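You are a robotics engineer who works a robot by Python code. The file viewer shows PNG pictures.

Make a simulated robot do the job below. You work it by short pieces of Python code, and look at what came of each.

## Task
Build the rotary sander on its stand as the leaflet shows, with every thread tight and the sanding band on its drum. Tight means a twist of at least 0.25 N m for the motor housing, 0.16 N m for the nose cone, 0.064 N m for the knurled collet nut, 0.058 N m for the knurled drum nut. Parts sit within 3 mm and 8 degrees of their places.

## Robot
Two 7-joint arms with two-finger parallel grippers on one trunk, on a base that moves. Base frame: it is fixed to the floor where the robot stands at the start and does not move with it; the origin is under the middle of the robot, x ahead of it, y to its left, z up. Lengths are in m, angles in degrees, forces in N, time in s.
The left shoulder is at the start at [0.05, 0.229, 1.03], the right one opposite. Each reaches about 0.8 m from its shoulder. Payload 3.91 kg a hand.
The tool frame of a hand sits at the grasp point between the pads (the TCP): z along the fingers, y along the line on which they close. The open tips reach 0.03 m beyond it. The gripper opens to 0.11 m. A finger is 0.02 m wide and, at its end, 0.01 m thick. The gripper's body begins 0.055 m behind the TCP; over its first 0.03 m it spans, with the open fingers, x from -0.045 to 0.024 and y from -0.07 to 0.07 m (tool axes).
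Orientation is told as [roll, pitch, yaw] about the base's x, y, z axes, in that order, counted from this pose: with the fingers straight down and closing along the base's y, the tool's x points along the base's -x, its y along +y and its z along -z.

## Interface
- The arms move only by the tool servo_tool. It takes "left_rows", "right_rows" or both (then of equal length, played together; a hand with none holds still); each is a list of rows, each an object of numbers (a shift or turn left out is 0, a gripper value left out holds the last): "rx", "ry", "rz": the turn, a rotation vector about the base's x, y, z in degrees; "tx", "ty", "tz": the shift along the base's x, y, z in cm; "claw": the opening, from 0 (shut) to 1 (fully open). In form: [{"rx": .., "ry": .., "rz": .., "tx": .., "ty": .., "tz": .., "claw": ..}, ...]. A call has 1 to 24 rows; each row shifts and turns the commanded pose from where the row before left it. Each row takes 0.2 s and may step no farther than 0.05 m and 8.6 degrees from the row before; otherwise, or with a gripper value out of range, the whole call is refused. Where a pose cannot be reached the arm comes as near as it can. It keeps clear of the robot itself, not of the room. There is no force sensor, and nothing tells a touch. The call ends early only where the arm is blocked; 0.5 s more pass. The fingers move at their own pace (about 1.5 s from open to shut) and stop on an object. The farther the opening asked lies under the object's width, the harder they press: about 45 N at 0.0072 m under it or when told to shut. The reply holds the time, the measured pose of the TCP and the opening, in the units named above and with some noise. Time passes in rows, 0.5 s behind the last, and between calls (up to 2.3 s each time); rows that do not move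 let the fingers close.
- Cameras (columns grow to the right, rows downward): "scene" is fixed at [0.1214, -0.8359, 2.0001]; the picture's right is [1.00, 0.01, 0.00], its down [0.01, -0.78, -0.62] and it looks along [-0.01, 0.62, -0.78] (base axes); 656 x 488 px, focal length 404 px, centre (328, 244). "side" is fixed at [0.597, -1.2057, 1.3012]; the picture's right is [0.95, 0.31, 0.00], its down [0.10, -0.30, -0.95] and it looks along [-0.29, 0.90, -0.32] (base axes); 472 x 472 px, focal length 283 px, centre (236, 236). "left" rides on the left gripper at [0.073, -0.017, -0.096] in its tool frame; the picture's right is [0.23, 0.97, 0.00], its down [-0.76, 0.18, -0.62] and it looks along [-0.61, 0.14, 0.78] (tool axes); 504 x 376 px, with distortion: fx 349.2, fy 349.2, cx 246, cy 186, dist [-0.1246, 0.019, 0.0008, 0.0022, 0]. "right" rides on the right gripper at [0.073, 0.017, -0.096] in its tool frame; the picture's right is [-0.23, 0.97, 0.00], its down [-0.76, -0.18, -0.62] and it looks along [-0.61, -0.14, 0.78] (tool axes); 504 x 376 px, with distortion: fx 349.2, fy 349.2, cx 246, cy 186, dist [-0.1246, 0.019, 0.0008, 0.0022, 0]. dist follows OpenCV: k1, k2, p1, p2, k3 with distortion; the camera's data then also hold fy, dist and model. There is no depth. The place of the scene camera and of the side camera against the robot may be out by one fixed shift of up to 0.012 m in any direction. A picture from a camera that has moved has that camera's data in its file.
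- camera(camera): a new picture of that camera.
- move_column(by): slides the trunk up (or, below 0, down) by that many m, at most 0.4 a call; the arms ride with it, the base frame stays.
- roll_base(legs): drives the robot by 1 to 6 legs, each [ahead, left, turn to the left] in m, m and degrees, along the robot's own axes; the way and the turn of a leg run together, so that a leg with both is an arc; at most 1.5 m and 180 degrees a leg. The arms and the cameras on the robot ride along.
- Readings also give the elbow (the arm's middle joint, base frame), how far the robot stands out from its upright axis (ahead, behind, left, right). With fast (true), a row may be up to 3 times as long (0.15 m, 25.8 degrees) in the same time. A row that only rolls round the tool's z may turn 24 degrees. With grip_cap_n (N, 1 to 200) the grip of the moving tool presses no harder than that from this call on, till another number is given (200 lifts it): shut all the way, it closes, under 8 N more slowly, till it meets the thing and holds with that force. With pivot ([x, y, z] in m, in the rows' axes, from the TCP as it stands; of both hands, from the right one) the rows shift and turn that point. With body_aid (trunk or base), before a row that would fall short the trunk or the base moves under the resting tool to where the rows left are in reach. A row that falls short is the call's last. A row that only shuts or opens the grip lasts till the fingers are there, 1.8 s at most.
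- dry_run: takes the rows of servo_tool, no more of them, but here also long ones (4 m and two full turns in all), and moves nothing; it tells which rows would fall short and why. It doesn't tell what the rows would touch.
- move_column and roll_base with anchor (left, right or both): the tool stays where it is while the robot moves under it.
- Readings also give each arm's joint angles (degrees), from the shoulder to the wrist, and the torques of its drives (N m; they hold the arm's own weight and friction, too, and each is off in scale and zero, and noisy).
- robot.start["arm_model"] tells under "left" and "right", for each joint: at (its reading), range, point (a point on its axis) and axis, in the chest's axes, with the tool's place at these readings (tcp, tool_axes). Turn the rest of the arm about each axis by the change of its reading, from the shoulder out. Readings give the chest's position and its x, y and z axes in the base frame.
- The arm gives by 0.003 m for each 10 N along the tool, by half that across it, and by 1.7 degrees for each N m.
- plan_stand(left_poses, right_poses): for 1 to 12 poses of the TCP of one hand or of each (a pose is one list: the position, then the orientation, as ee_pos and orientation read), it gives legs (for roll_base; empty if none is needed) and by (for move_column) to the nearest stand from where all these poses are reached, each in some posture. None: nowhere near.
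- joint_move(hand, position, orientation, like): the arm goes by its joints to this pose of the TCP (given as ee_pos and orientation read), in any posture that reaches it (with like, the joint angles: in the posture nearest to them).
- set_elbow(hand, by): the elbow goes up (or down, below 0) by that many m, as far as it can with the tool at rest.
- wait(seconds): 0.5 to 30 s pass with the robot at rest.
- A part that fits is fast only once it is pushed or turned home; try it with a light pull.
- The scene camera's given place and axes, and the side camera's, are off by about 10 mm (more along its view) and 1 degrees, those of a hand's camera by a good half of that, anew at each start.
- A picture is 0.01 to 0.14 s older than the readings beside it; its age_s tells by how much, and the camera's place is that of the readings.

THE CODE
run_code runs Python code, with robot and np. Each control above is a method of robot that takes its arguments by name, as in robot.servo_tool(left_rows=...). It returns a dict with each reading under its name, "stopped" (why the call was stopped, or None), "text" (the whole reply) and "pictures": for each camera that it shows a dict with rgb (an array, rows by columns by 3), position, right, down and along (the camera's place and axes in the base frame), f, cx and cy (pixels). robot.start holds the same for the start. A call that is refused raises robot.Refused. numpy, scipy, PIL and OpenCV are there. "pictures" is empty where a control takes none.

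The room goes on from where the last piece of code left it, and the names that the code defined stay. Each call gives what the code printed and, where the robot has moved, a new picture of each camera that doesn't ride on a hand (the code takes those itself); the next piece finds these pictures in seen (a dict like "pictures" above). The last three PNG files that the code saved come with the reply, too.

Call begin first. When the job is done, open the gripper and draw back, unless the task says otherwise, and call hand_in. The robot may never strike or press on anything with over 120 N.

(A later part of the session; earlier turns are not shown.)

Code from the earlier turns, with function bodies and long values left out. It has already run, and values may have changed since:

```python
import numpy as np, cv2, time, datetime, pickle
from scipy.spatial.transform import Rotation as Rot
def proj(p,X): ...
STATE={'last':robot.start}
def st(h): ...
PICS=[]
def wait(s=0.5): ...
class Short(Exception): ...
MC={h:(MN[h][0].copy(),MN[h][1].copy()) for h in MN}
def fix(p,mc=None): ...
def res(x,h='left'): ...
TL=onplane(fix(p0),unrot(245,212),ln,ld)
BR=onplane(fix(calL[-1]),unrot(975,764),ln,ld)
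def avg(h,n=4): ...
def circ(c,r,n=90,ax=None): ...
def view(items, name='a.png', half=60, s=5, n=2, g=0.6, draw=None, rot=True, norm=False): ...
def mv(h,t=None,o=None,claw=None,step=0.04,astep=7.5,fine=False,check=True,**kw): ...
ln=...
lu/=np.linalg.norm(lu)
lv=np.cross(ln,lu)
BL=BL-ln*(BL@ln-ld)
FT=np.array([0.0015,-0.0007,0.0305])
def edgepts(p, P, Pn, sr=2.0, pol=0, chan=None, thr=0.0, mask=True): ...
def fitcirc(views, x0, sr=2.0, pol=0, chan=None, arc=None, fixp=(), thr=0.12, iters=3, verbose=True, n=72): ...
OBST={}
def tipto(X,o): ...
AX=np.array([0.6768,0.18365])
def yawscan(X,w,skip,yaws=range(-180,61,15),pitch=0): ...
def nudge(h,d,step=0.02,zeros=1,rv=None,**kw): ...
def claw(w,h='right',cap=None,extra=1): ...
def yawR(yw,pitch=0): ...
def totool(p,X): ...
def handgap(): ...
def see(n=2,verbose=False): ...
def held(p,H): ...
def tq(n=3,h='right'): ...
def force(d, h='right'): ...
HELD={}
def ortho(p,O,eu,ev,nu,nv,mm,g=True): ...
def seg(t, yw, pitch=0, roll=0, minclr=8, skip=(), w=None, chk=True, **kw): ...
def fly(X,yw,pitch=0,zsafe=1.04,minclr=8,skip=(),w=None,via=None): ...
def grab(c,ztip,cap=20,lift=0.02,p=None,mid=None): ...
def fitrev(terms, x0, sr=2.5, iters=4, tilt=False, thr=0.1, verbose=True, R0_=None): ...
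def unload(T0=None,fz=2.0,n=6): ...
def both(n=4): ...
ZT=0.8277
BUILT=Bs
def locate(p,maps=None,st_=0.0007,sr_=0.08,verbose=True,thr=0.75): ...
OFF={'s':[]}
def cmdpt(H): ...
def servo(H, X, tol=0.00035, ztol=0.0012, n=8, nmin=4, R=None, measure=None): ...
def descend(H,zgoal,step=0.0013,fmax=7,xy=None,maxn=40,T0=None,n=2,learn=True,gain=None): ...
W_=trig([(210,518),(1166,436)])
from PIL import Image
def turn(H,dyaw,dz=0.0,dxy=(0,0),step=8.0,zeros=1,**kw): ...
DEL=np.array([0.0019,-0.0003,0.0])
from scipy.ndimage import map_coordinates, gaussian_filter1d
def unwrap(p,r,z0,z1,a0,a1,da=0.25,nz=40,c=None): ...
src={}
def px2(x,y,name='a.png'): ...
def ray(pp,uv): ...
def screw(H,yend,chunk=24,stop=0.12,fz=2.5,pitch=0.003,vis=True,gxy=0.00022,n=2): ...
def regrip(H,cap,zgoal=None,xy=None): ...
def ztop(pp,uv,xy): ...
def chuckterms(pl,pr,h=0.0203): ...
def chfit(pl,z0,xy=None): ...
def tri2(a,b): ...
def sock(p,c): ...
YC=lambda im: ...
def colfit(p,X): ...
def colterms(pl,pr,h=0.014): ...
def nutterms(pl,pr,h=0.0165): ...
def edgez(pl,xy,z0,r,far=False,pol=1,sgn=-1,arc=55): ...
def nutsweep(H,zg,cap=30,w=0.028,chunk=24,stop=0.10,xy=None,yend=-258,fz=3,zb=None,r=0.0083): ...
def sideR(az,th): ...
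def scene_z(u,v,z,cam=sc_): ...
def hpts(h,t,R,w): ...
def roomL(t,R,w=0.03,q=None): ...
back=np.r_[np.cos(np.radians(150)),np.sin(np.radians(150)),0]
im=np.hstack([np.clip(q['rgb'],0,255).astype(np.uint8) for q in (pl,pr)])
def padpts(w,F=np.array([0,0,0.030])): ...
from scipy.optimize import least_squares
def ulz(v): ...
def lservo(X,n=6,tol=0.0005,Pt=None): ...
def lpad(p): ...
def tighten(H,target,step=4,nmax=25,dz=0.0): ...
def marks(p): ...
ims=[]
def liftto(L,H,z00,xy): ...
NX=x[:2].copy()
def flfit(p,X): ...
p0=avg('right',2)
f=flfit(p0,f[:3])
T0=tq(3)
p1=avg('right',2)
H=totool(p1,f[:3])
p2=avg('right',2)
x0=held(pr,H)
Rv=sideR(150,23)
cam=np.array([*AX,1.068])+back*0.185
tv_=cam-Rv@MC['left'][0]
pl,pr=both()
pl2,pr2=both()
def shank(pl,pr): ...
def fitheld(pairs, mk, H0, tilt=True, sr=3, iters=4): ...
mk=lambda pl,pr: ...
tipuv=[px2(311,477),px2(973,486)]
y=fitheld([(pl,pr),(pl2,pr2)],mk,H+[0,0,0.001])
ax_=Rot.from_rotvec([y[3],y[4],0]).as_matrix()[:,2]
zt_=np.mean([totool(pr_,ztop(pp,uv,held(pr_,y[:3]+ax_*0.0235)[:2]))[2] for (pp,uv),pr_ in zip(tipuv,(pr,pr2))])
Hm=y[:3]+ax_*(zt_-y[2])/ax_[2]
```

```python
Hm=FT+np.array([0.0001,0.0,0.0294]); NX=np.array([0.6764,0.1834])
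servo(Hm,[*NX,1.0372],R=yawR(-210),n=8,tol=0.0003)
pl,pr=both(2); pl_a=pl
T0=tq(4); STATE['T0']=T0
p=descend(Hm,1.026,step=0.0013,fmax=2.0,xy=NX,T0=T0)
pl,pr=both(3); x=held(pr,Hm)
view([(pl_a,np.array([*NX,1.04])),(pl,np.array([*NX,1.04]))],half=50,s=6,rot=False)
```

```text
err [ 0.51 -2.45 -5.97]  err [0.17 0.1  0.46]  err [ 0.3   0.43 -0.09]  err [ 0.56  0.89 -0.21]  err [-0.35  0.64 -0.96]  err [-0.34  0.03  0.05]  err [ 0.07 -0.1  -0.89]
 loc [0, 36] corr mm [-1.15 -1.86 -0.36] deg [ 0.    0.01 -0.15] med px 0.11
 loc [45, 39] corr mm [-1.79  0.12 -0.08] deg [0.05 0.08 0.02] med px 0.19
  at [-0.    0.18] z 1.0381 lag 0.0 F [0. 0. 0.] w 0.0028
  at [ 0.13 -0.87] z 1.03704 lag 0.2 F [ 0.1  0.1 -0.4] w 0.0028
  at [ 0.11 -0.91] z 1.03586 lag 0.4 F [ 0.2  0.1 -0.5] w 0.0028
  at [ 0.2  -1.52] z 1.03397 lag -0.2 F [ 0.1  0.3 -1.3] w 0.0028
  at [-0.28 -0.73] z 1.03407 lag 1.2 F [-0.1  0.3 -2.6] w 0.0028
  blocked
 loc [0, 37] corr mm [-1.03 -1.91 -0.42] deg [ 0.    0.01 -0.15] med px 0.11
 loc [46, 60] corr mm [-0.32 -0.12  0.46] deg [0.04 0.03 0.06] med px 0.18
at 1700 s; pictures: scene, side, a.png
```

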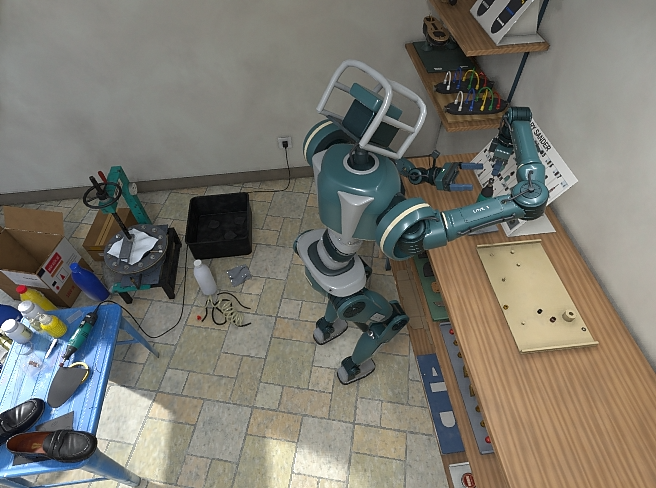

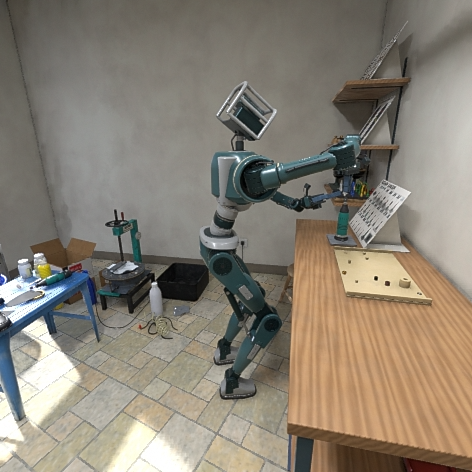

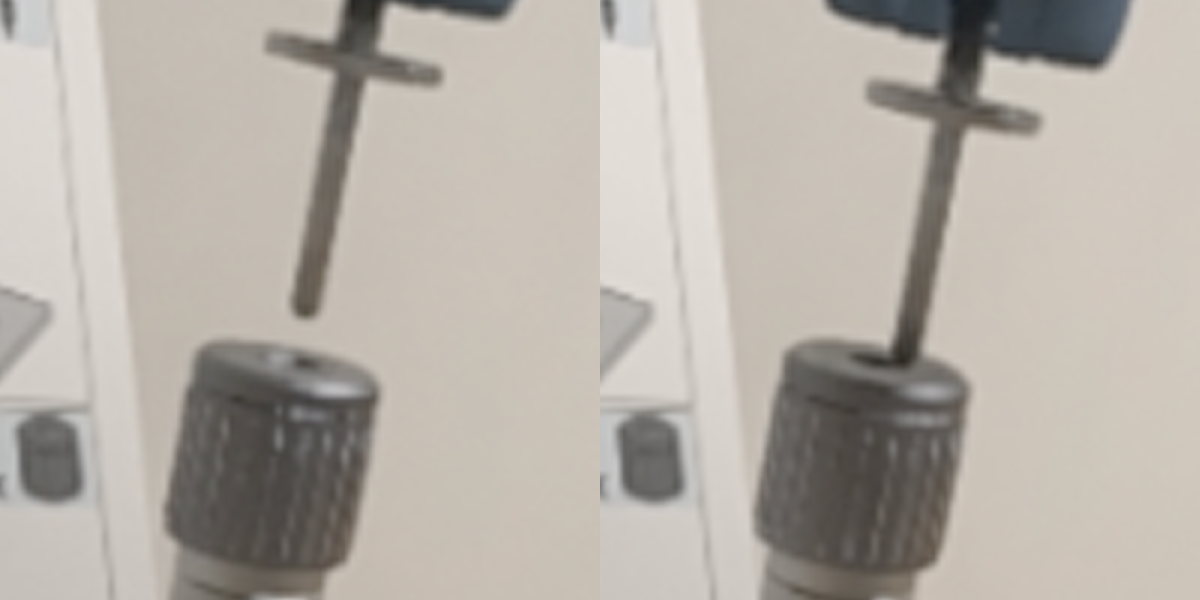

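```python
def nutxy(pl,pr,x0):
    return fitrev([(pl,'s',(-0.015,-0.004),0.0085,1,1),(pl,'s',(-0.015,-0.004),0.0085,-1,1),(pl,'c',0,0.0078,(120,180),1),(pr,'c',0,0.0080,(0,120),0)],x0,sr=2.5,verbose=False)[:3]
def shanklat(pl,X):
    # sideways error of the predicted tip in the left picture
    e=[]
    for sg in (1,-1):
        c=fix(pl)['position']-X; a=np.arctan2(c[1],c[0])+sg*np.pi/2; d=np.array([np.cos(a),np.sin(a),0])
        P=X+d*0.00135+np.c_[np.zeros((10,2)),np.linspace(0.003,0.010,10)]
        uv,N,E,ok=edgepts(pl,P,P+d*0.0005,2.5,1,None,0.1); U0=proj(fix(pl),P); U1=proj(fix(pl),P+d*0.001)
        e.append(d*np.median((((uv-U0)*N).sum(1)/((U1-U0)*N).sum(1))[ok])*0.001)
    return (e[0]+e[1])/2
def look2(n=2):
    pl=avg('left',n); locate(pl,verbose=False); pr=see(n); return pl,pr
nudge('right',[0,0,0.0028])
nx=np.r_[NX,1.0343]
for i in range(10):
    F=force(tq(2)-T0); pl,pr=look2(); nx=nutxy(pl,pr,nx); X=held(pr,Hm); X=X+shanklat(pl,X); e=nx-X
    print('err ulz',(ulz(e)*1000).round(2),'nut',((nx[:2]-NX)*1000).round(2),'F',F.round(1))
    if e[2]>0.0015: print('in'); break
    if F[2]<-1.5: nudge('right',[0,0,0.002]); continue
    if np.linalg.norm(e[:2])<0.0006: nudge('right',[e[0]*0.5,e[1]*0.5,min(e[2],0)-0.0016])
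    else: nudge('right',[e[0],e[1],np.clip(e[2]+0.0012,-0.0015,0.0015)])
view([(pl,np.array([*NX,1.04])),(pr,np.array([*NX,1.04]))],half=50,s=6,rot=False)
```

```text
err ulz [-0.27  1.42 -1.4 ] nut [ 0.01 -0.05] F [-0.  -0.1  0.2]
err ulz [ 0.4   0.02 -1.3 ] nut [-0.22  0.06] F [ 0.1  0.  -0.1]
err ulz [-1.63  0.32  1.23] nut [-0.33  0.33] F [ 0.1  0.1 -0.6]
err ulz [ 1.   -1.05  0.02] nut [-0.33  0.32] F [ 0.1 -0.1  0.4]
err ulz [ 0.11  0.22 -1.12] nut [-0.32  0.26] F [-0.  -0.2 -0.1]
err ulz [0.08 0.23 1.43] nut [-0.44  0.38] F [ 0.3  0.1 -0.6]
err ulz [0.14 0.25 2.55] nut [-0.45  0.35] F [ 0.   0.  -0.2]
in
at 1708 s; pictures: scene, side, a.png
```

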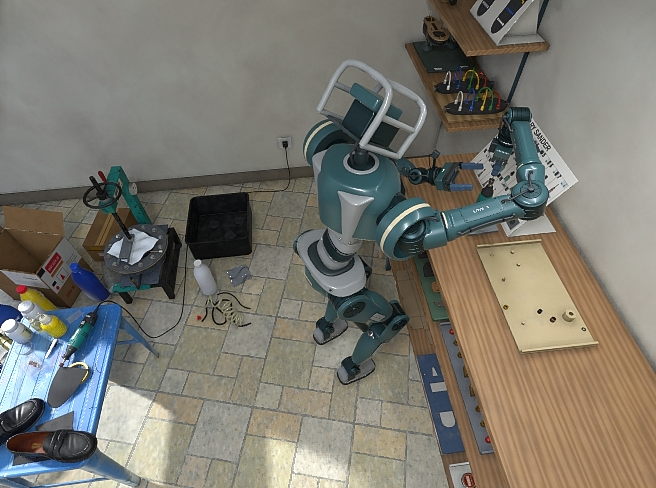

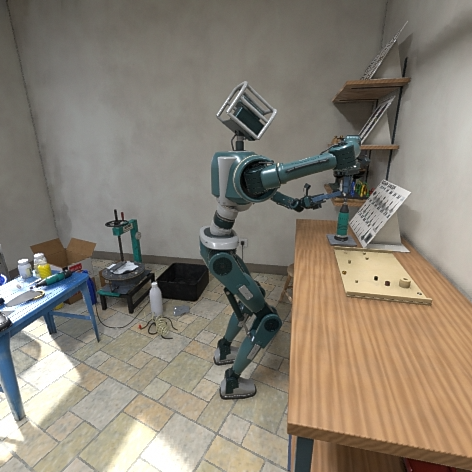

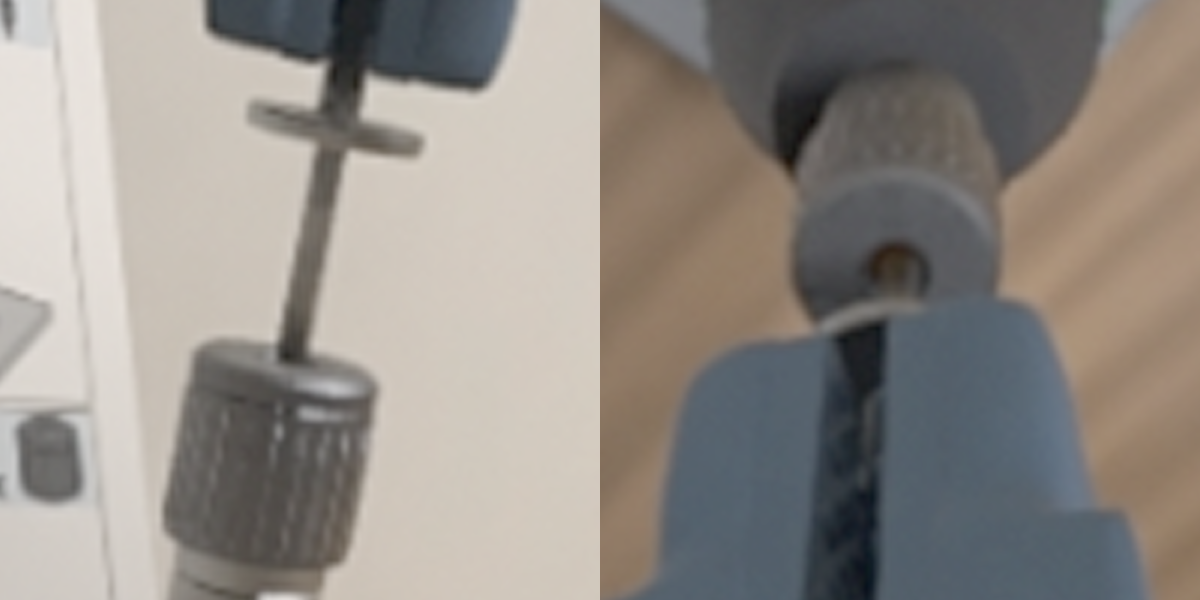

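```python
p=see(); OFF['o']=held(p,Hm)-cmdpt(Hm); OFF['n']=2
p=descend(Hm,1.010,step=0.0013,fmax=4.0,xy=NX+[-0.0002,0.0001],T0=T0)
pl,pr=both(3); x=held(pr,Hm)
view([(pl,np.array([*NX,1.035])),(pr,np.array([*NX,1.035]))],half=50,s=6,rot=False)
```

```text
at [-0.16  0.68] z 1.03184 lag 0.0 F [0. 0. 0.] w 0.0028
  at [-0.28  1.74] z 1.02972 lag -0.8 F [ 0.1  0.1 -0.3] w 0.0028
  at [-0.16  1.51] z 1.02767 lag -1.6 F [ 0.1  0.  -0.2] w 0.0028
  at [-0.04  1.55] z 1.02671 lag -1.2 F [ 0.1  0.1 -0.5] w 0.0028
  at [-0.91  0.42] z 1.02571 lag -0.9 F [ 0.1  0.1 -0.4] w 0.0028
  at [-1.04  0.66] z 1.02428 lag -1.1 F [ 0.2  0.2 -0.5] w 0.0028
  at [0.  0.7] z 1.02316 lag -0.9 F [ 0.2  0.1 -0.2] w 0.0028
  at [0.04 0.63] z 1.02221 lag -0.5 F [ 0.2  0.2 -0.3] w 0.0028
  at [-1.13  0.48] z 1.0212 lag -0.2 F [ 0.1  0.1 -0.3] w 0.0028
  at [0.01 0.7 ] z 1.01968 lag -0.5 F [ 0.2  0.2 -0.5] w 0.0028
  at [0.89 0.79] z 1.01726 lag -1.6 F [0.2 0.1 0.2] w 0.0028
  at [0.83 0.79] z 1.01681 lag -0.7 F [ 0.  -0.1 -1.1] w 0.0028
  at [-0.1   0.82] z 1.01694 lag 0.7 F [-0.2  0.1 -4.7] w 0.0028
  blocked
 loc [0, 36] corr mm [-1.09 -1.91 -0.35] deg [ 0.01  0.01 -0.15] med px 0.1
 loc [53, 17] corr mm [-2.   -0.    0.31] deg [0.03 0.1  0.06] med px 0.2
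at 1720 s; pictures: scene, side, a.png
```

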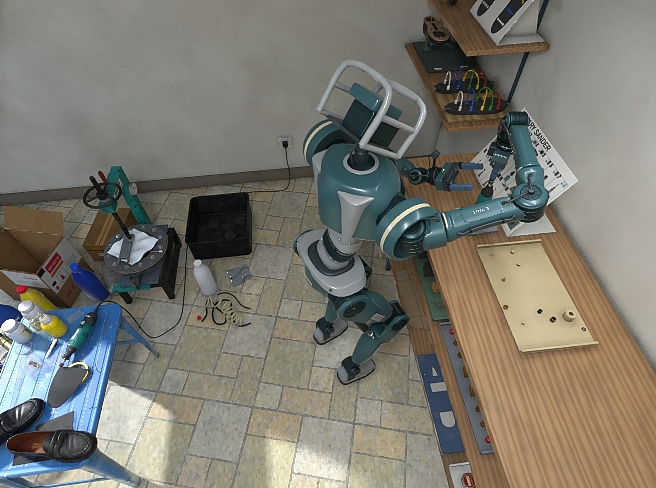

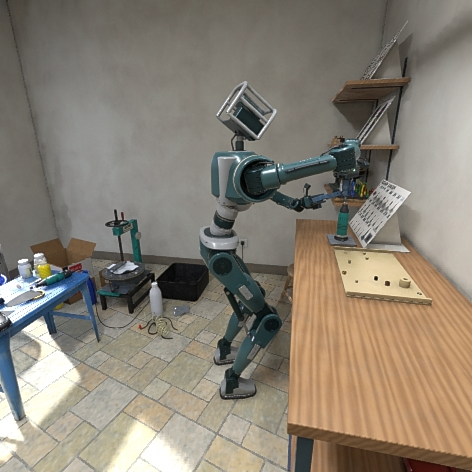

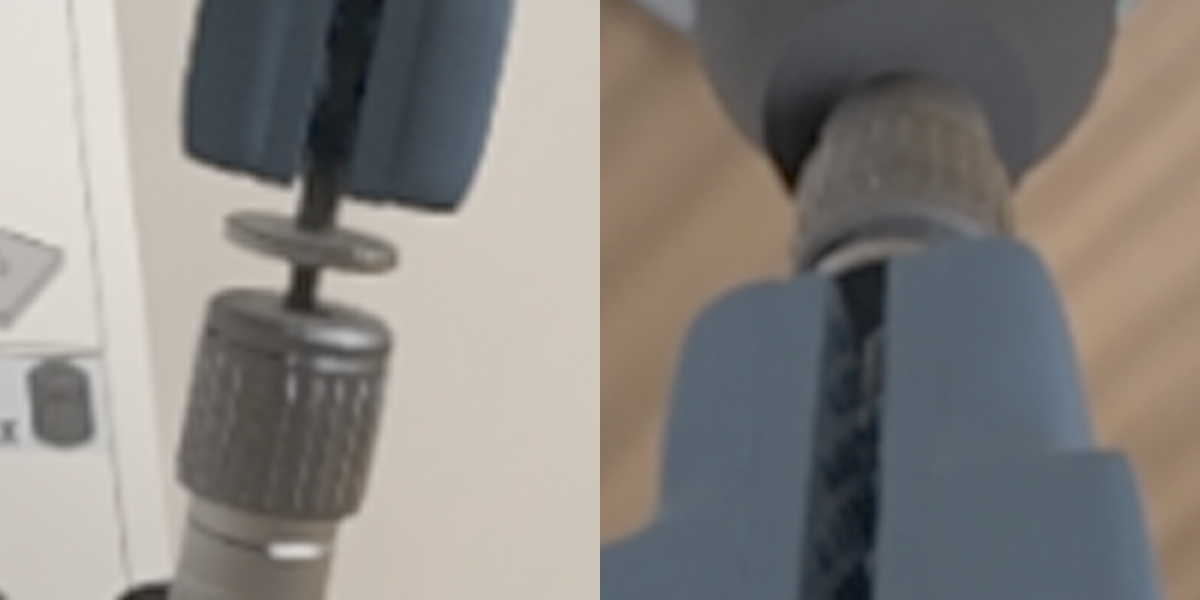

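```python
def flz(pl,z0,xy): return edgez(pl,xy,z0,0.0074,far=False,pol=1,sgn=-1,arc=50)
def knurl(pl,xy): 
    u=unwrap(pl,0.0085,1.021,1.029,95,205,da=0.5,nz=16,c=xy); return u
sp=held(pr,Hm)[:2]; zf0=flz(pl,1.0395,sp); print('flange under',zf0)
p=descend(Hm,1.010,step=0.0013,fmax=13.0,xy=NX,T0=T0,learn=False)
pl,pr=both(3); print('flange under',flz(pl,zf0,sp))
unload(fz=0.5)
pl,pr=both(3); z0m=held(pr,Hm)[2]; nz0=nutxy(pl,pr,np.r_[NX,1.0343])[2]; print('nut',edgez(pl,sp,1.0177,0.0083))
for i in range(3):
    nudge('right',[0,0,0.0012]); F=force(tq(2)-T0); pl,pr=look2(); dz=held(pr,Hm)[2]-z0m
    print('F',F.round(1),'hand',round(dz*1000,2),'nut bottom',edgez(pl,sp,1.0177+dz/2,0.0083),'flange',flz(pl,zf0+dz,sp))
    if dz>0.0018: break
plu=pl
for i in range(5):
    nudge('right',[0,0,-0.0013]); F=force(tq(2)-T0); print(F.round(1))
    if F[2]<-4: break
pl,pr=both(3); print('nut',edgez(pl,sp,1.0177,0.0083),'flange',flz(pl,zf0,sp))
view([(plu,np.array([*NX,1.025])),(pl,np.array([*NX,1.025]))],half=55,s=6,rot=False)
```

```text
flange under 1.039499653403307
  at [-0.3   0.92] z 1.01696 lag 0.0 F [0. 0. 0.] w 0.0028
  at [-0.4   0.78] z 1.01686 lag 1.2 F [-0.1  0.2 -6.3] w 0.0028
  at [-0.38  0.91] z 1.01683 lag 2.5 F [-0.3  0.3 -7.6] w 0.0028
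  at [-0.41  0.96] z 1.01684 lag 3.8 F [-0.2  0.3 -9.8] w 0.0028
  at [-0.52  0.42] z 1.01672 lag 5.0 F [ -0.3  -0.3 -11.7] w 0.0028
  at [-0.75  0.28] z 1.01633 lag 5.9 F [ -0.4  -0.4 -14.9] w 0.0028
  blocked
 loc [0, 35] corr mm [-1.26 -1.36 -1.3 ] deg [ 0.02  0.06 -0.13] med px 0.09
 loc [50, 53] corr mm [-1.08 -0.43  0.1 ] deg [ 0.02  0.06 -0.01] med px 0.17
flange under 1.039918251940556
  unload F [ -0.2  -0.5 -14.9]
  unload F [-0.5 -0.4 -6.1]
  unload F [-0.2 -0.2 -4.5]
  unload F [ 0.1 -0.1 -4.4]
  unload F [ 0.  -0.1 -4.4]
  unload F [ 0.   0.  -2.7]
 loc [0, 38] corr mm [-1.35 -1.52 -0.09] deg [-0.04 -0.   -0.12] med px 0.11
 loc [49, 55] corr mm [-1.1   0.5  -0.53] deg [ 0.02  0.03 -0.01] med px 0.2
nut 1.0175983172394192
F [-0.3  0.   0.7] hand 1.9 nut bottom 1.0191916157896654 flange 1.0414662610712049
[0.  0.  0.2]
[ 0.  -0.1 -0.2]
[ 0.1 -0.1 -3.8]
[ 0.2 -0.  -6.1]
 loc [0, 40] corr mm [-1.27 -1.56 -0.04] deg [-0.04  0.01 -0.12] med px 0.09
 loc [50, 51] corr mm [-1.46  0.17 -0.39] deg [0.05 0.04 0.03] med px 0.18
nut 1.0173605640156271 flange 1.0393716979252403
at 1739 s; pictures: scene, side, a.png
```

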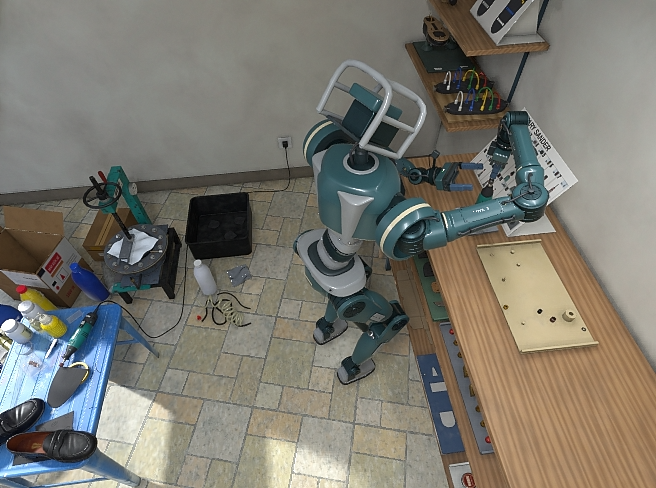

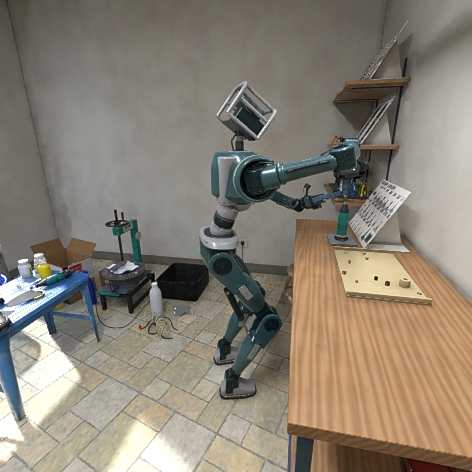

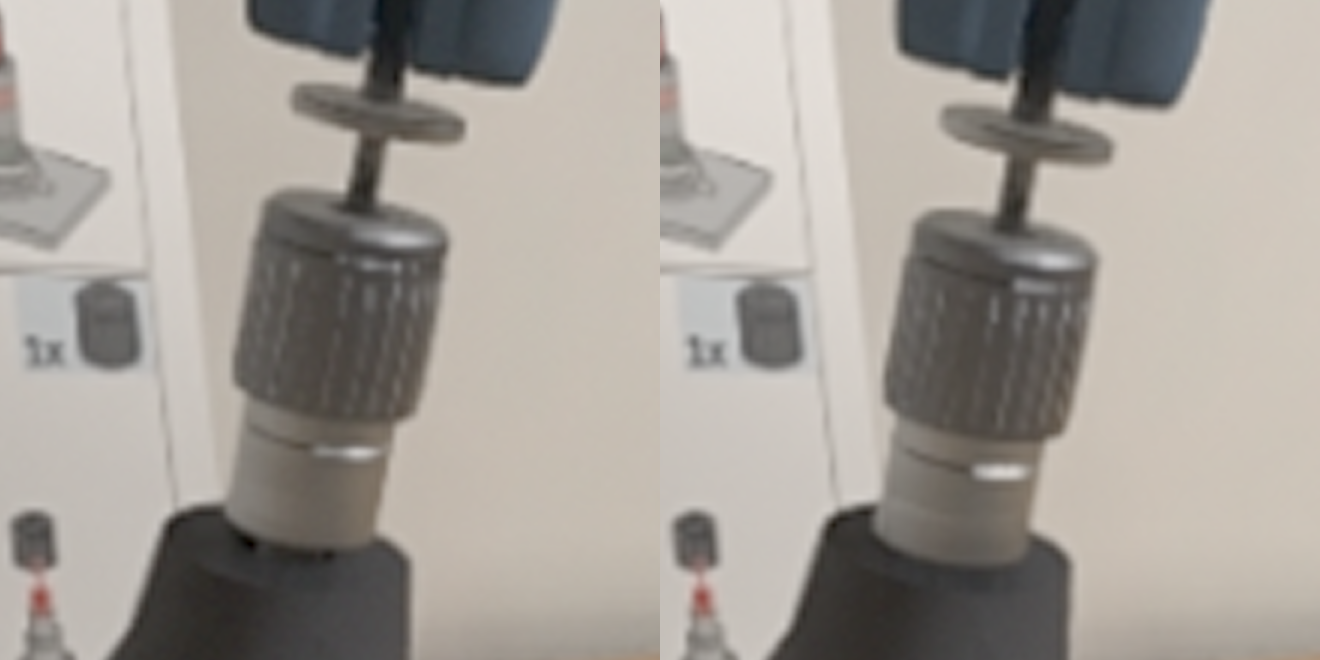

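```python
unload(fz=0.3)
claw(0.024,cap=25); HELD['right']=[]
BUILT.append((0.008,1.038,1.042)); BUILT.append((0.003,1.034,1.065)); OBST['flange']=(AX[0],AX[1],0.008,1.042); OBST['pin']=(AX[0],AX[1],0.003,1.065)
nudge('right',[0,0,0.028],step=0.01)
pl,pr=both(4)
def pinfit(pl,pr,x0): return fitrev([(pl,'s',(-0.008,-0.002),0.0019,1,1),(pl,'s',(-0.008,-0.002),0.0019,-1,1),(pl,'c',0,0.0011,(0,180),1),(pr,'s',(-0.006,-0.002),0.0019,1,0),(pr,'s',(-0.006,-0.002),0.0019,-1,0),(pr,'c',-0.0225,0.0075,(0,140),0)],x0,sr=2.5)[:3]
PT=pinfit(pl,pr,[*NX,1.0637])
view([(pl,PT-[0,0,0.015]),(pr,PT-[0,0,0.015])],half=50,s=6,rot=False,draw=[circ(PT,0.0012,8),circ(PT-[0,0,0.0225],0.0075,24)],name='b.png')
c=OBST['drum']; print(c)
yawscan([c[0],c[1],ZT+0.004],0.026,('drum',),yaws=range(-255,-149,15))
R=yawR(-225)
fly(np.array([c[0],c[1],0.868])+R@np.array([0.05,0,0]),-225,zsafe=1.125,w=0.07)
pB=avg('right',4)
claw(0.026); seg(tipto([c[0],c[1],0.857],R)[0],-225,skip=('drum',)); wait(0.5)
pA=avg('right',4)
X=np.array([c[0],c[1],0.834])
view([(pA,X),(pB,X)],half=40,s=8,g=0.5)
```

```text
unload F [ 0.2 -0.  -6.1]
  unload F [ 0.2 -0.1 -4.3]
  unload F [ 0.1 -0.2 -2.6]
  unload F [ 0.1 -0.1 -0.4]
 loc [0, 37] corr mm [-1.25 -1.51 -0.15] deg [-0.05  0.   -0.1 ] med px 0.09
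 loc [40, 64] corr mm [-0.81  0.99  1.14] deg [ 0.02  0.06 -0.02] med px 0.22
fit [0.6772 0.1826 1.0682] tilt [0. 0.] [(12, 0.26), (12, -0.01), (27, -0.01), (12, 0.11), (12, -0.24), (48, -0.24)]
(0.7865, -0.2188, 0.0062, 0.838)
-255 [(18.9, 'fing', 'band'), (37.9, 'fing', 'arm'), (46.4, 'fing', 'peg1')] ik 0.0 [  90.   81. -107.   89.  -90.   72.  113.]
-240 [(23.5, 'fing', 'band'), (41.1, 'fing', 'arm'), (48.2, 'fing', 'peg1')] ik 0.0 [  90.   81. -107.   89.  -90.   72.   98.]
-225 [(27.3, 'fing', 'band'), (46.9, 'fing', 'arm'), (47.0, 'fing', 'peg1')] ik 0.0 [  90.   81. -107.   89.  -90.   72.   83.]
-210 [(24.1, 'fing', 'band'), (46.6, 'fing', 'peg1'), (54.0, 'fing', 'arm')] ik 0.0 [  90.   81. -107.   89.  -90.   72.   68.]
-195 [(19.8, 'fing', 'band'), (49.4, 'fing', 'peg1'), (58.2, 'fing', 'arm')] ik 0.0 [  90.   81. -107.   89.  -90.   72.   53.]
-180 [(14.0, 'fing', 'band'), (54.5, 'fing', 'peg1'), (55.0, 'fing', 'arm')] ik 0.0 [  90.   81. -107.   89.  -90.   72.   38.]
-165 [(10.1, 'fing', 'band'), (48.1, 'fing', 'arm'), (60.2, 'fing', 'peg1')] ik 0.0 [  90.   81. -107.   89.  -90.   72.   23.]
-150 [(10.0, 'fing', 'band'), (42.0, 'fing', 'arm'), (64.6, 'fing', 'peg1')] ik 0.0 [  90.   81. -107.   89.  -90.   72.    8.]
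right t 1755.2 pos [ 0.8183 -0.2526  0.8981] ori [-0.3, 0.0, 135.0] w 0.0704 err mm [0. 0. 0.] deg [ 0.2 -0.2 -0. ] q [89.0, 80.7, -100.5, 79.4, -88.0, 78.4, 73.6]
at 1759 s; pictures: scene, side, b.png, a.png
```

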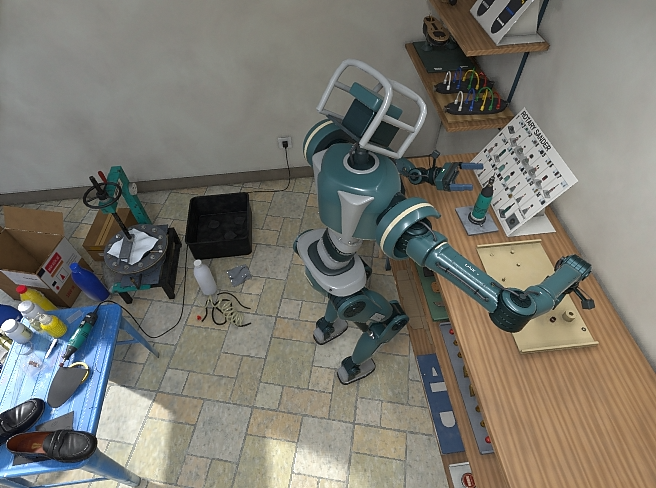

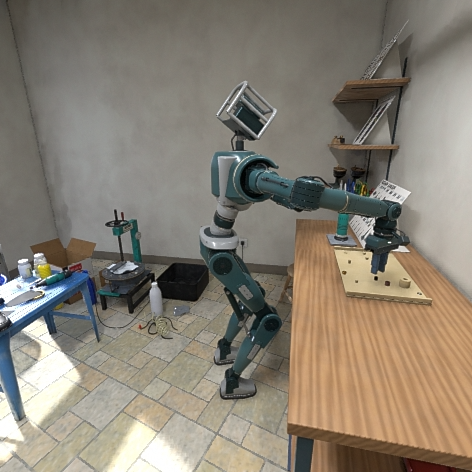

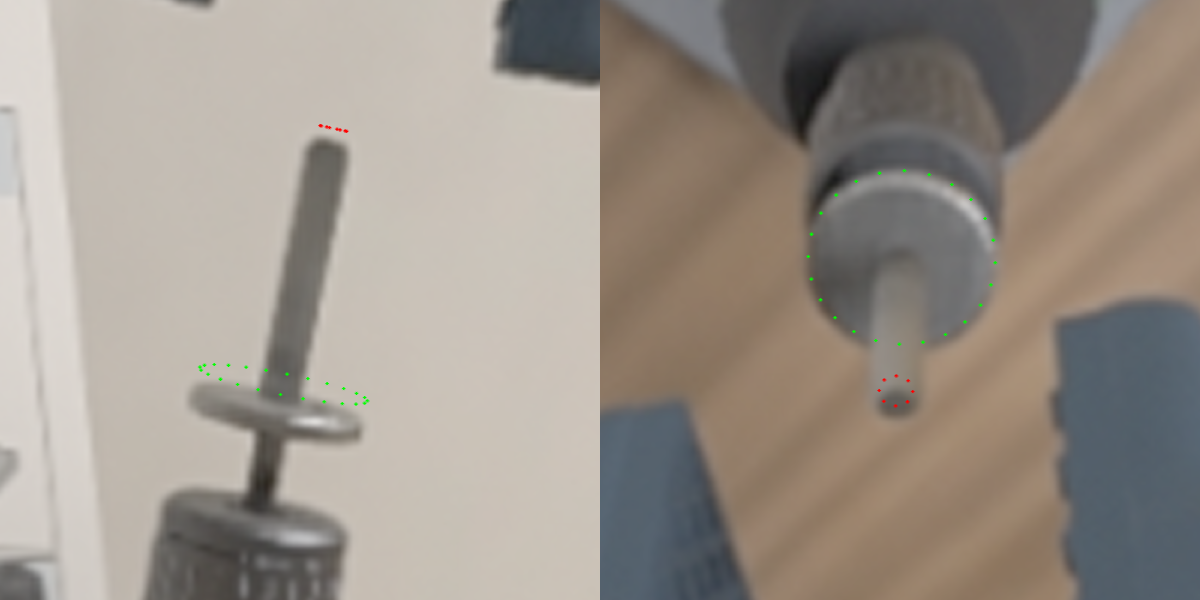

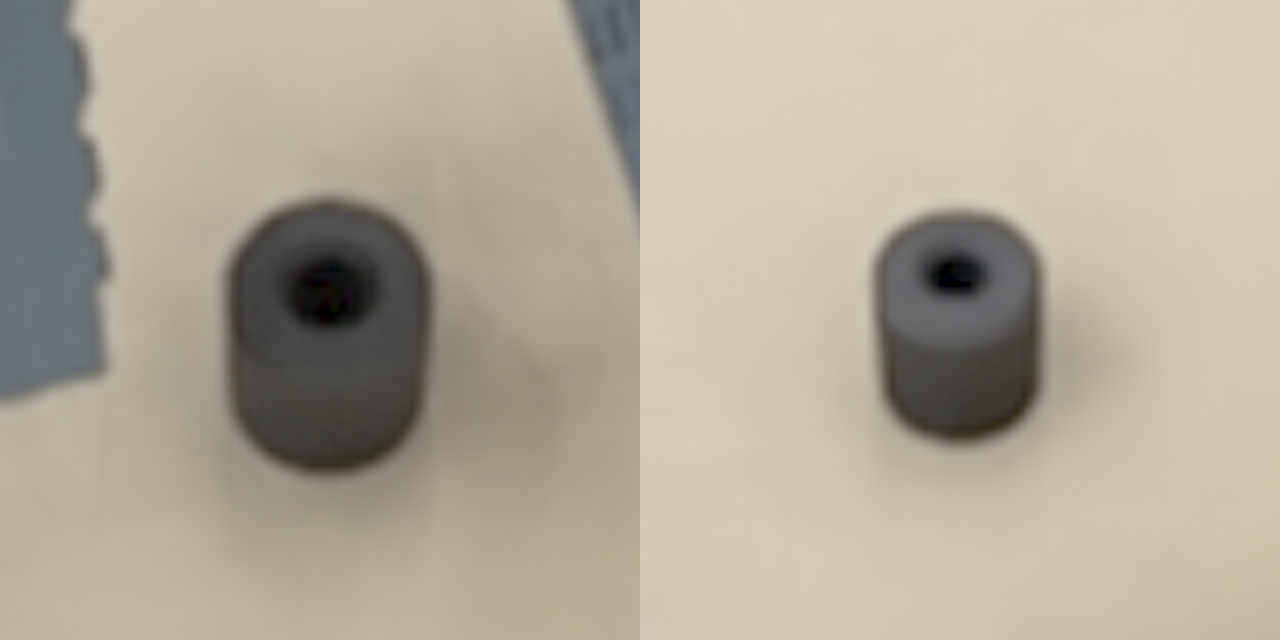

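```python
pl_old=pl
pl=avg('left',4); locate(pl)
for q in (pl_old,pl):
    print('nut bottom',edgez(q,NX,1.0185,0.0083),'nut top',edgez(q,NX,1.035,0.0078,far=True,sgn=1),'flange under',flz(q,1.0405,NX),'nose',edgez(q,AX,1.0034,0.0117,far=True,sgn=1,arc=80))
view([(q,np.array([*NX,1.035])) for q in (plu,pl_old,pl)],half=75,s=3,n=3,rot=False,draw=[circ([*NX,1.0175],0.0083,24),circ([*AX,1.0034],0.0117,24),circ([*NX,1.0395],0.0075,24),circ([*NX,1.0637],0.0012,8)],name='b.png')
```

```text
loc [0, 38] corr mm [-1.36 -1.53 -0.08] deg [-0.04  0.   -0.12] med px 0.1
numpy/_core/fromnumeric.py:3860: RuntimeWarning: Mean of empty slice.
  return _methods._mean(a, axis=axis, dtype=dtype,
numpy/_core/_methods.py:144: RuntimeWarning: invalid value encountered in scalar divide
  ret = ret.dtype.type(ret / rcount)
nut bottom 1.017459343247243 nut top 1.0342294913078882 flange under nan nose 1.0037694191758093
nut bottom 1.0174355145130292 nut top 1.0342252679827673 flange under 1.0423619654813532 nose 1.0038421453855373
at 1759 s; pictures: b.png
```

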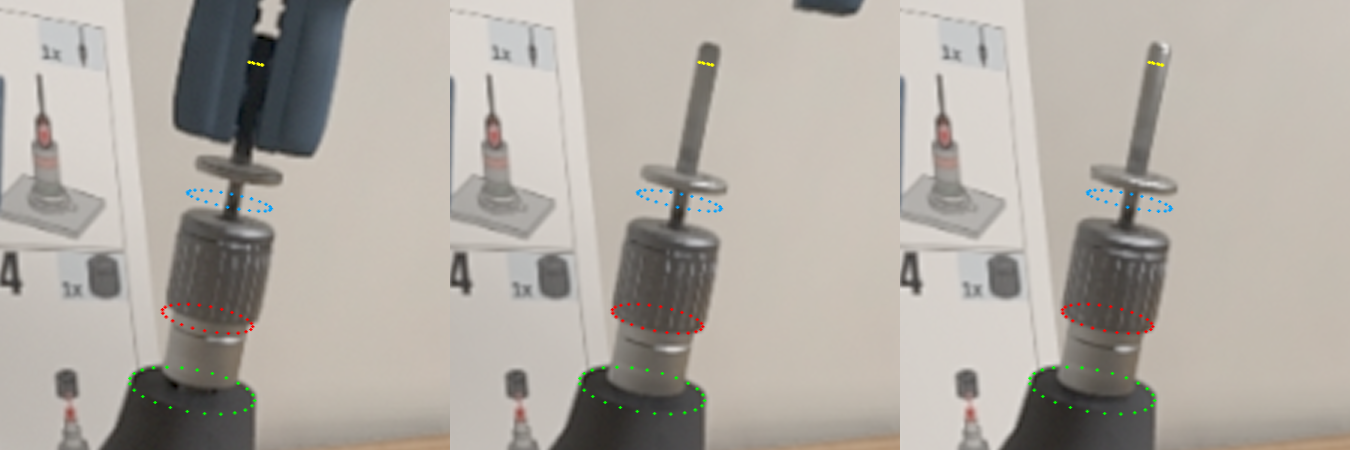

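```python
print(TL,BL,BR,lu,lv,src['ortho'][:300])
W_=np.linalg.norm(BR-BL); Hh=np.linalg.norm(TL-BL); print(W_,Hh)
eu_=(BR-BL)/W_; ev_=(BL-TL)/Hh
res=[]
for k,fr in enumerate((0.08,0.22,0.36,0.5,0.64)):
    X=BL+eu_*W_*fr-ev_*0.035; best=[]
    for i,q in enumerate(PICS):
        if q.get('cam') not in ('left','right') or 'rgb' not in q: continue
        f_=fix(q); v=X-f_['position']; z=v@f_['along']
        if z<0.05: continue
        u=proj(f_,X)[0]
        if 40<u[0]<464 and 35<u[1]<255 and abs(v@f_['right'])/z<0.8: best.append((np.linalg.norm(v)/np.sqrt(abs(v@ln)/np.linalg.norm(v)),i))
    best.sort(); print(fr,[(round(a,3),i) for a,i in best[:6]]); res.append((X,best[0][1]))
ims=[]
for X,i in res:
    im,m=ortho(PICS[i],X-eu_*0.032-ev_*0.05,eu_,ev_,256,360,0.25); ims.append(im if im.ndim==3 else np.dstack([im]*3))
im=np.hstack(ims).astype(float); im=im/np.percentile(im,99)
Image.fromarray((np.clip(im,0,1)*255).astype(np.uint8)).resize((1920,540),Image.BICUBIC).save('a.png')
```

```text
Traceback (most recent call last):
  File "code214", line 1, in <module>
    print(TL,BL,BR,lu,lv,src['ortho'][:300])
                         ~~~^^^^^^^^^
KeyError: 'ortho'
at 1759 s; pictures: none, as the robot has not moved
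```

```python
print(TL,BL,BR)
W_=np.linalg.norm(BR-BL); Hh=np.linalg.norm(TL-BL); print(W_,Hh)
eu_=(BR-BL)/W_; ev_=(BL-TL)/Hh
def rect(q,O,nu,nv,mm):
    U_,V_=np.meshgrid(np.arange(nu)*mm/1000,np.arange(nv)*mm/1000); P=O+U_.reshape(-1,1)*eu_+V_.reshape(-1,1)*ev_; uv=proj(fix(q),P)
    return np.stack([map_coordinates(q['rgb'][...,k].astype(float),[uv[:,1],uv[:,0]],order=3).reshape(nv,nu) for k in range(3)],-1)
res=[]
for k,fr in enumerate((0.09,0.225,0.36,0.5,0.64)):
    X=BL+eu_*W_*fr-ev_*0.035; best=[]
    for i,q in enumerate(PICS):
        if q.get('cam') not in ('left','right') or 'rgb' not in q: continue
        f_=fix(q); v=X-f_['position']; z=v@f_['along']
        if z<0.05: continue
        u=proj(f_,X)[0]
        if 40<u[0]<464 and 35<u[1]<200 and abs(v@f_['right'])/z<0.8 and abs(v@f_['down'])/z<0.6: best.append((np.linalg.norm(v)/np.sqrt(abs(v@ln)/np.linalg.norm(v)),i))
    best.sort(); print(fr,[(round(a,3),i) for a,i in best[:6]]); res.append((X,best[0][1]))
im=np.hstack([(lambda a:a/np.percentile(a,99))(rect(PICS[i],X-eu_*0.032-ev_*0.05,360,500,0.18)) for X,i in res])
Image.fromarray((np.clip(im,0,1)*255).astype(np.uint8)).save('a.png')
```

```text
[0.8748 0.5354 1.0843] [0.7257 0.5167 0.8236] [0.7737 0.1004 0.8267]
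0.4190281066973997 0.300925460265134
0.09 [(np.float64(0.211), 19), (np.float64(0.464), 3), (np.float64(0.475), 0), (np.float64(0.576), 917), (np.float64(0.59), 1), (np.float64(0.591), 2)]
0.225 [(np.float64(0.2), 19), (np.float64(0.248), 20), (np.float64(0.399), 6), (np.float64(0.421), 3), (np.float64(0.44), 7), (np.float64(0.445), 0)]
0.36 [(np.float64(0.213), 19), (np.float64(0.214), 20), (np.float64(0.365), 524), (np.float64(0.368), 504), (np.float64(0.388), 6), (np.float64(0.39), 707)]
0.5 [(np.float64(0.201), 20), (np.float64(0.245), 21), (np.float64(0.251), 19), (np.float64(0.277), 90), (np.float64(0.277), 89), (np.float64(0.278), 88)]
0.64 [(np.float64(0.21), 21), (np.float64(0.215), 20), (np.float64(0.229), 34), (np.float64(0.257), 311), (np.float64(0.257), 312), (np.float64(0.258), 310)]
at 1759 s; pictures: a.png
```

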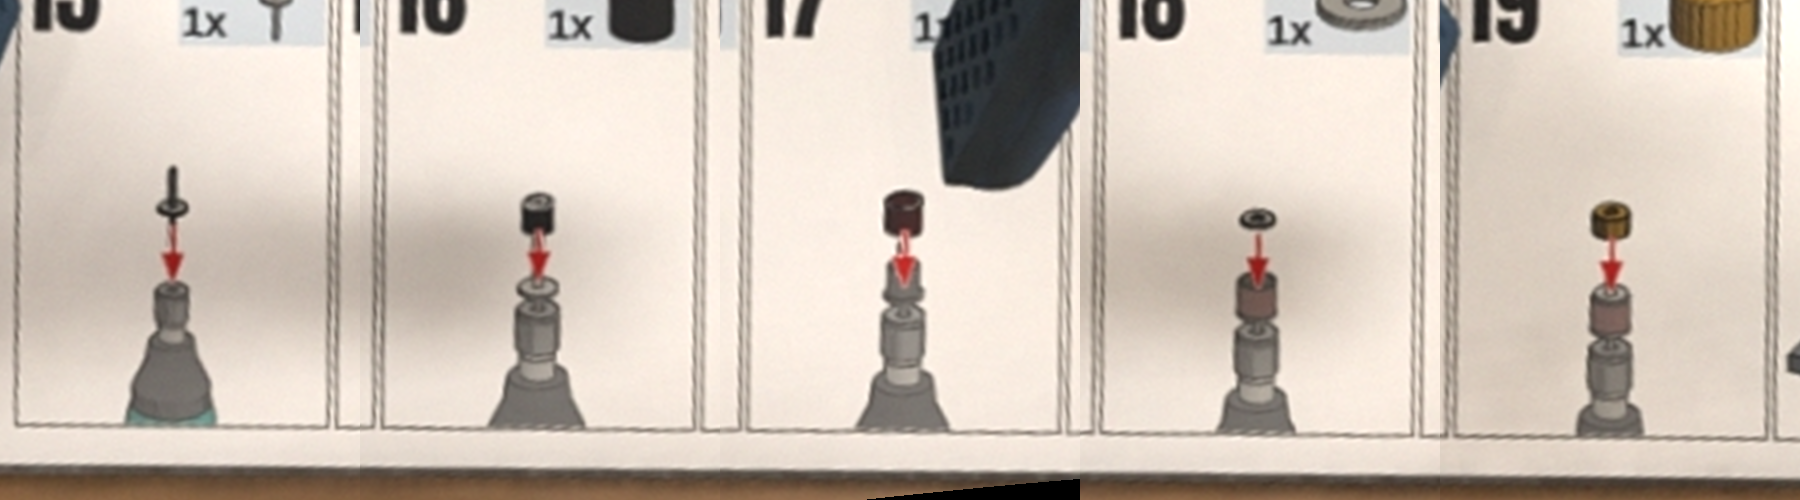

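```python
BUILT[-2:]=[(0.008,1.041,1.045),(0.003,1.034,1.068)]; OBST['flange']=(AX[0],AX[1],0.008,1.045); OBST['pin']=(AX[0],AX[1],0.003,1.068)
c=OBST['drum']; X=np.array([c[0],c[1],0.834])
view([(pA,X),(pB,X)],half=40,s=8,g=0.5)
t=tri2((330,286),(957,276)); print(t)
for pp,u in ((pA,(330,286)),(pB,(957,276))):
    b=fitcirc([pp],[*t[:2],ZT,0.0058],sr=3,arc=(0,80),fixp=(2,),pol=1)
    zt=ztop(*px2(*u),b[:2]); print(zt)
    f=fitcirc([pp],[*zt,0.0057],sr=2,fixp=(2,),arc=(90,180),pol=1)
def basefitp(p,xy,r): return fitcirc([p],[*xy,ZT,r],sr=5,arc=(0,80),fixp=(2,3),pol=1)
b=basefitp(pA,t[:2],0.0057)
p0=grab(b[:2],ZT+0.0052,p=pA)
b=basefitp(p0,b[:2],0.0057); d=totool(p0,b[:3])-FT; print(d*1000)
view([(p0,X)],half=50,s=6,g=0.5,draw=[circ(b[:3],0.0057,24),circ(b[:3]+[0,0,0.013],0.0057,24)],name='b.png')
```

```text
[ 0.7876 -0.22    0.8413]
circle [ 0.7874 -0.2194  0.8277  0.0059] n 32 med px 0.01
[ 0.7875 -0.2194  0.8402]
circle [ 0.7876 -0.2196  0.8402  0.0058] n 36 med px 0.01
circle [ 0.7867 -0.2193  0.8277  0.0057] n 32 med px 0.01
[ 0.7867 -0.2193  0.8398]
circle [ 0.7867 -0.2193  0.8398  0.0059] n 36 med px 0.0
circle [ 0.7876 -0.2197  0.8277  0.0057] n 32 med px 0.1
tip [ 0.7865 -0.2195  0.8329]
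circle [ 0.7865 -0.2198  0.8277  0.0057] n 31 med px 0.14
[0.2941 0.1515 5.1885]
at 1761 s; pictures: scene, side, a.png, b.png
```

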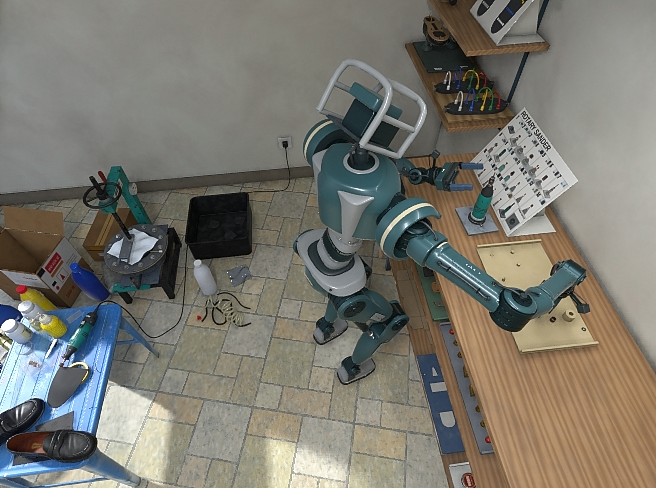

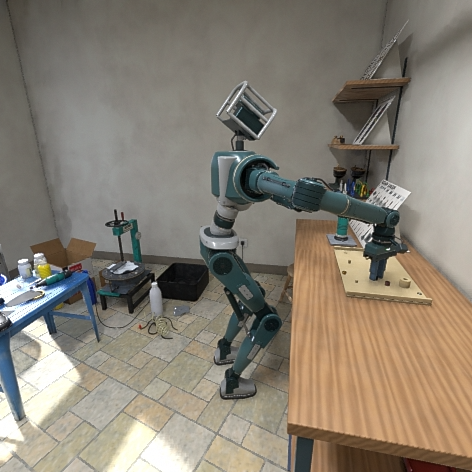

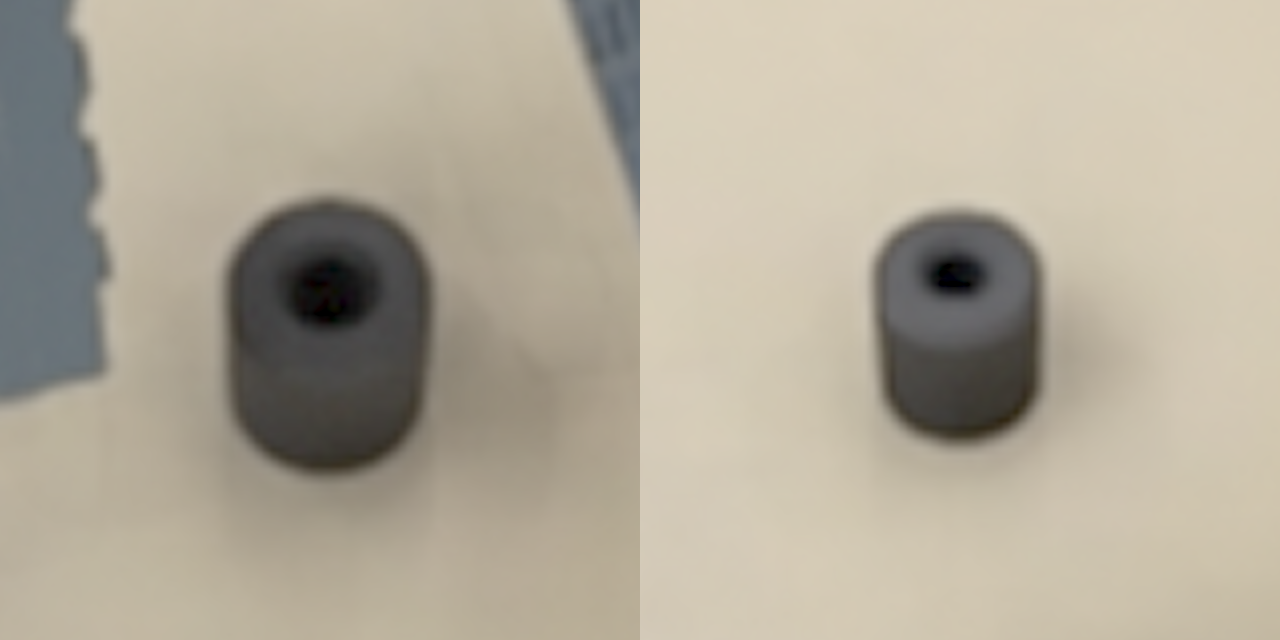

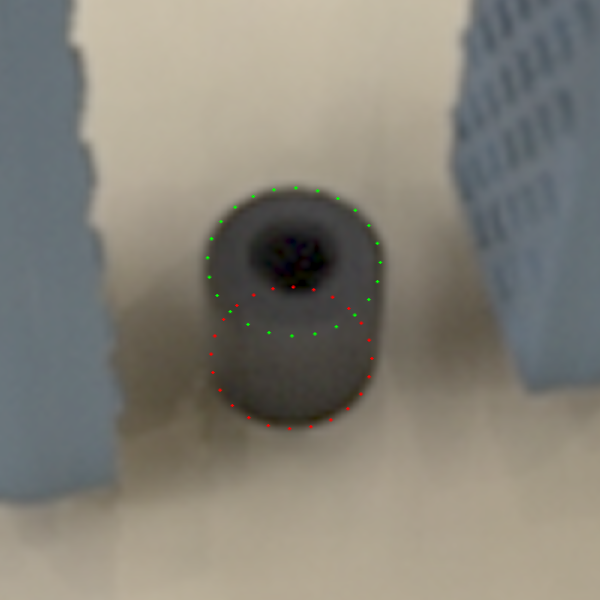

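```python
T0=tq(3)
claw(0.0,cap=20,extra=2); print(force(tq()-T0)); st('right')
p1=avg('right',2); b=fitcirc([p1],[*b[:3],0.0057],sr=4,arc=(0,45),fixp=(2,3),pol=1); H=totool(p1,b[:3]); H[1]=FT[1]+0.0001; print((H-FT)*1000)
nudge('right',[0,0,0.025],step=0.007)
del OBST['drum']
HELD['right']=[(H,0.007,-0.001,0.014)]
fly([*NX,1.080],-210,zsafe=1.12,minclr=3)
pl,pr=both()
def cylterms(pl,pr,r,h,lo=0.003): return [(pl,'s',(0.0007,lo),r,1,1),(pl,'s',(0.0007,lo),r,-1,1),(pl,'c',0,r-0.0003,(0,180),1),(pr,'c',h,r-0.0001,(135,180),1),(pr,'c',0,r-0.0001,(0,40),1)]
x=fitrev(cylterms(pl,pr,0.0058,0.0125),held(pr,H),sr=3)
def pinfit(pl,pr,x0,verbose=True):
    T=[(pl,'s',(-0.012,-0.002),0.002,1,1),(pl,'s',(-0.012,-0.002),0.002,-1,1),(pl,'c',0,0.0011,(0,180),1)]
    return T
PT=np.array([*NX,1.067])
view([(pl,PT+[0,0,0.002]),(pr,PT-[0,0,0.004])],half=55,s=6,rot=False,draw=[circ(x[:3],0.0057,16),circ(x[:3]+[0,0,0.0125],0.0057,16),circ(PT,0.0012,8),circ([*NX,1.0437],0.0075,24)])
```

```text
[-0.2707  0.0402  0.729 ]
right t 1764.5 pos [ 0.7856 -0.2194  0.8637] ori [0.2, -0.1, 135.1] w 0.0116 err mm [ 1.2 -1.3  0.8] deg [-0.1  0.2  0.1] q [84.4, 81.1, -101.5, 88.9, -90.6, 73.3, 83.0]
circle [ 0.7866 -0.2198  0.8277  0.0057] n 18 med px 0.06
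[0.2996 0.1    5.4873]
right t 1772.4 pos [0.6745 0.184  1.1127] ori [-0.3, -0.2, 149.9] w 0.0115 err mm [0. 0. 0.] deg [ 0.4  0.  -0.1] q [106.9, 24.9, -87.9, 79.3, -76.5, 101.3, 116.1]
 loc [0, 41] corr mm [-1.33 -1.54 -0.12] deg [-0.05  0.   -0.11] med px 0.1
 loc [34, 68] corr mm [-0.83 -0.24 -0.62] deg [0.   0.06 0.05] med px 0.22
fit [0.6732 0.1832 1.0747] tilt [0. 0.] [(12, -0.44), (12, 0.01), (34, 0.02), (15, 0.13), (12, 0.31)]
at 1772 s; pictures: scene, side, a.png
```

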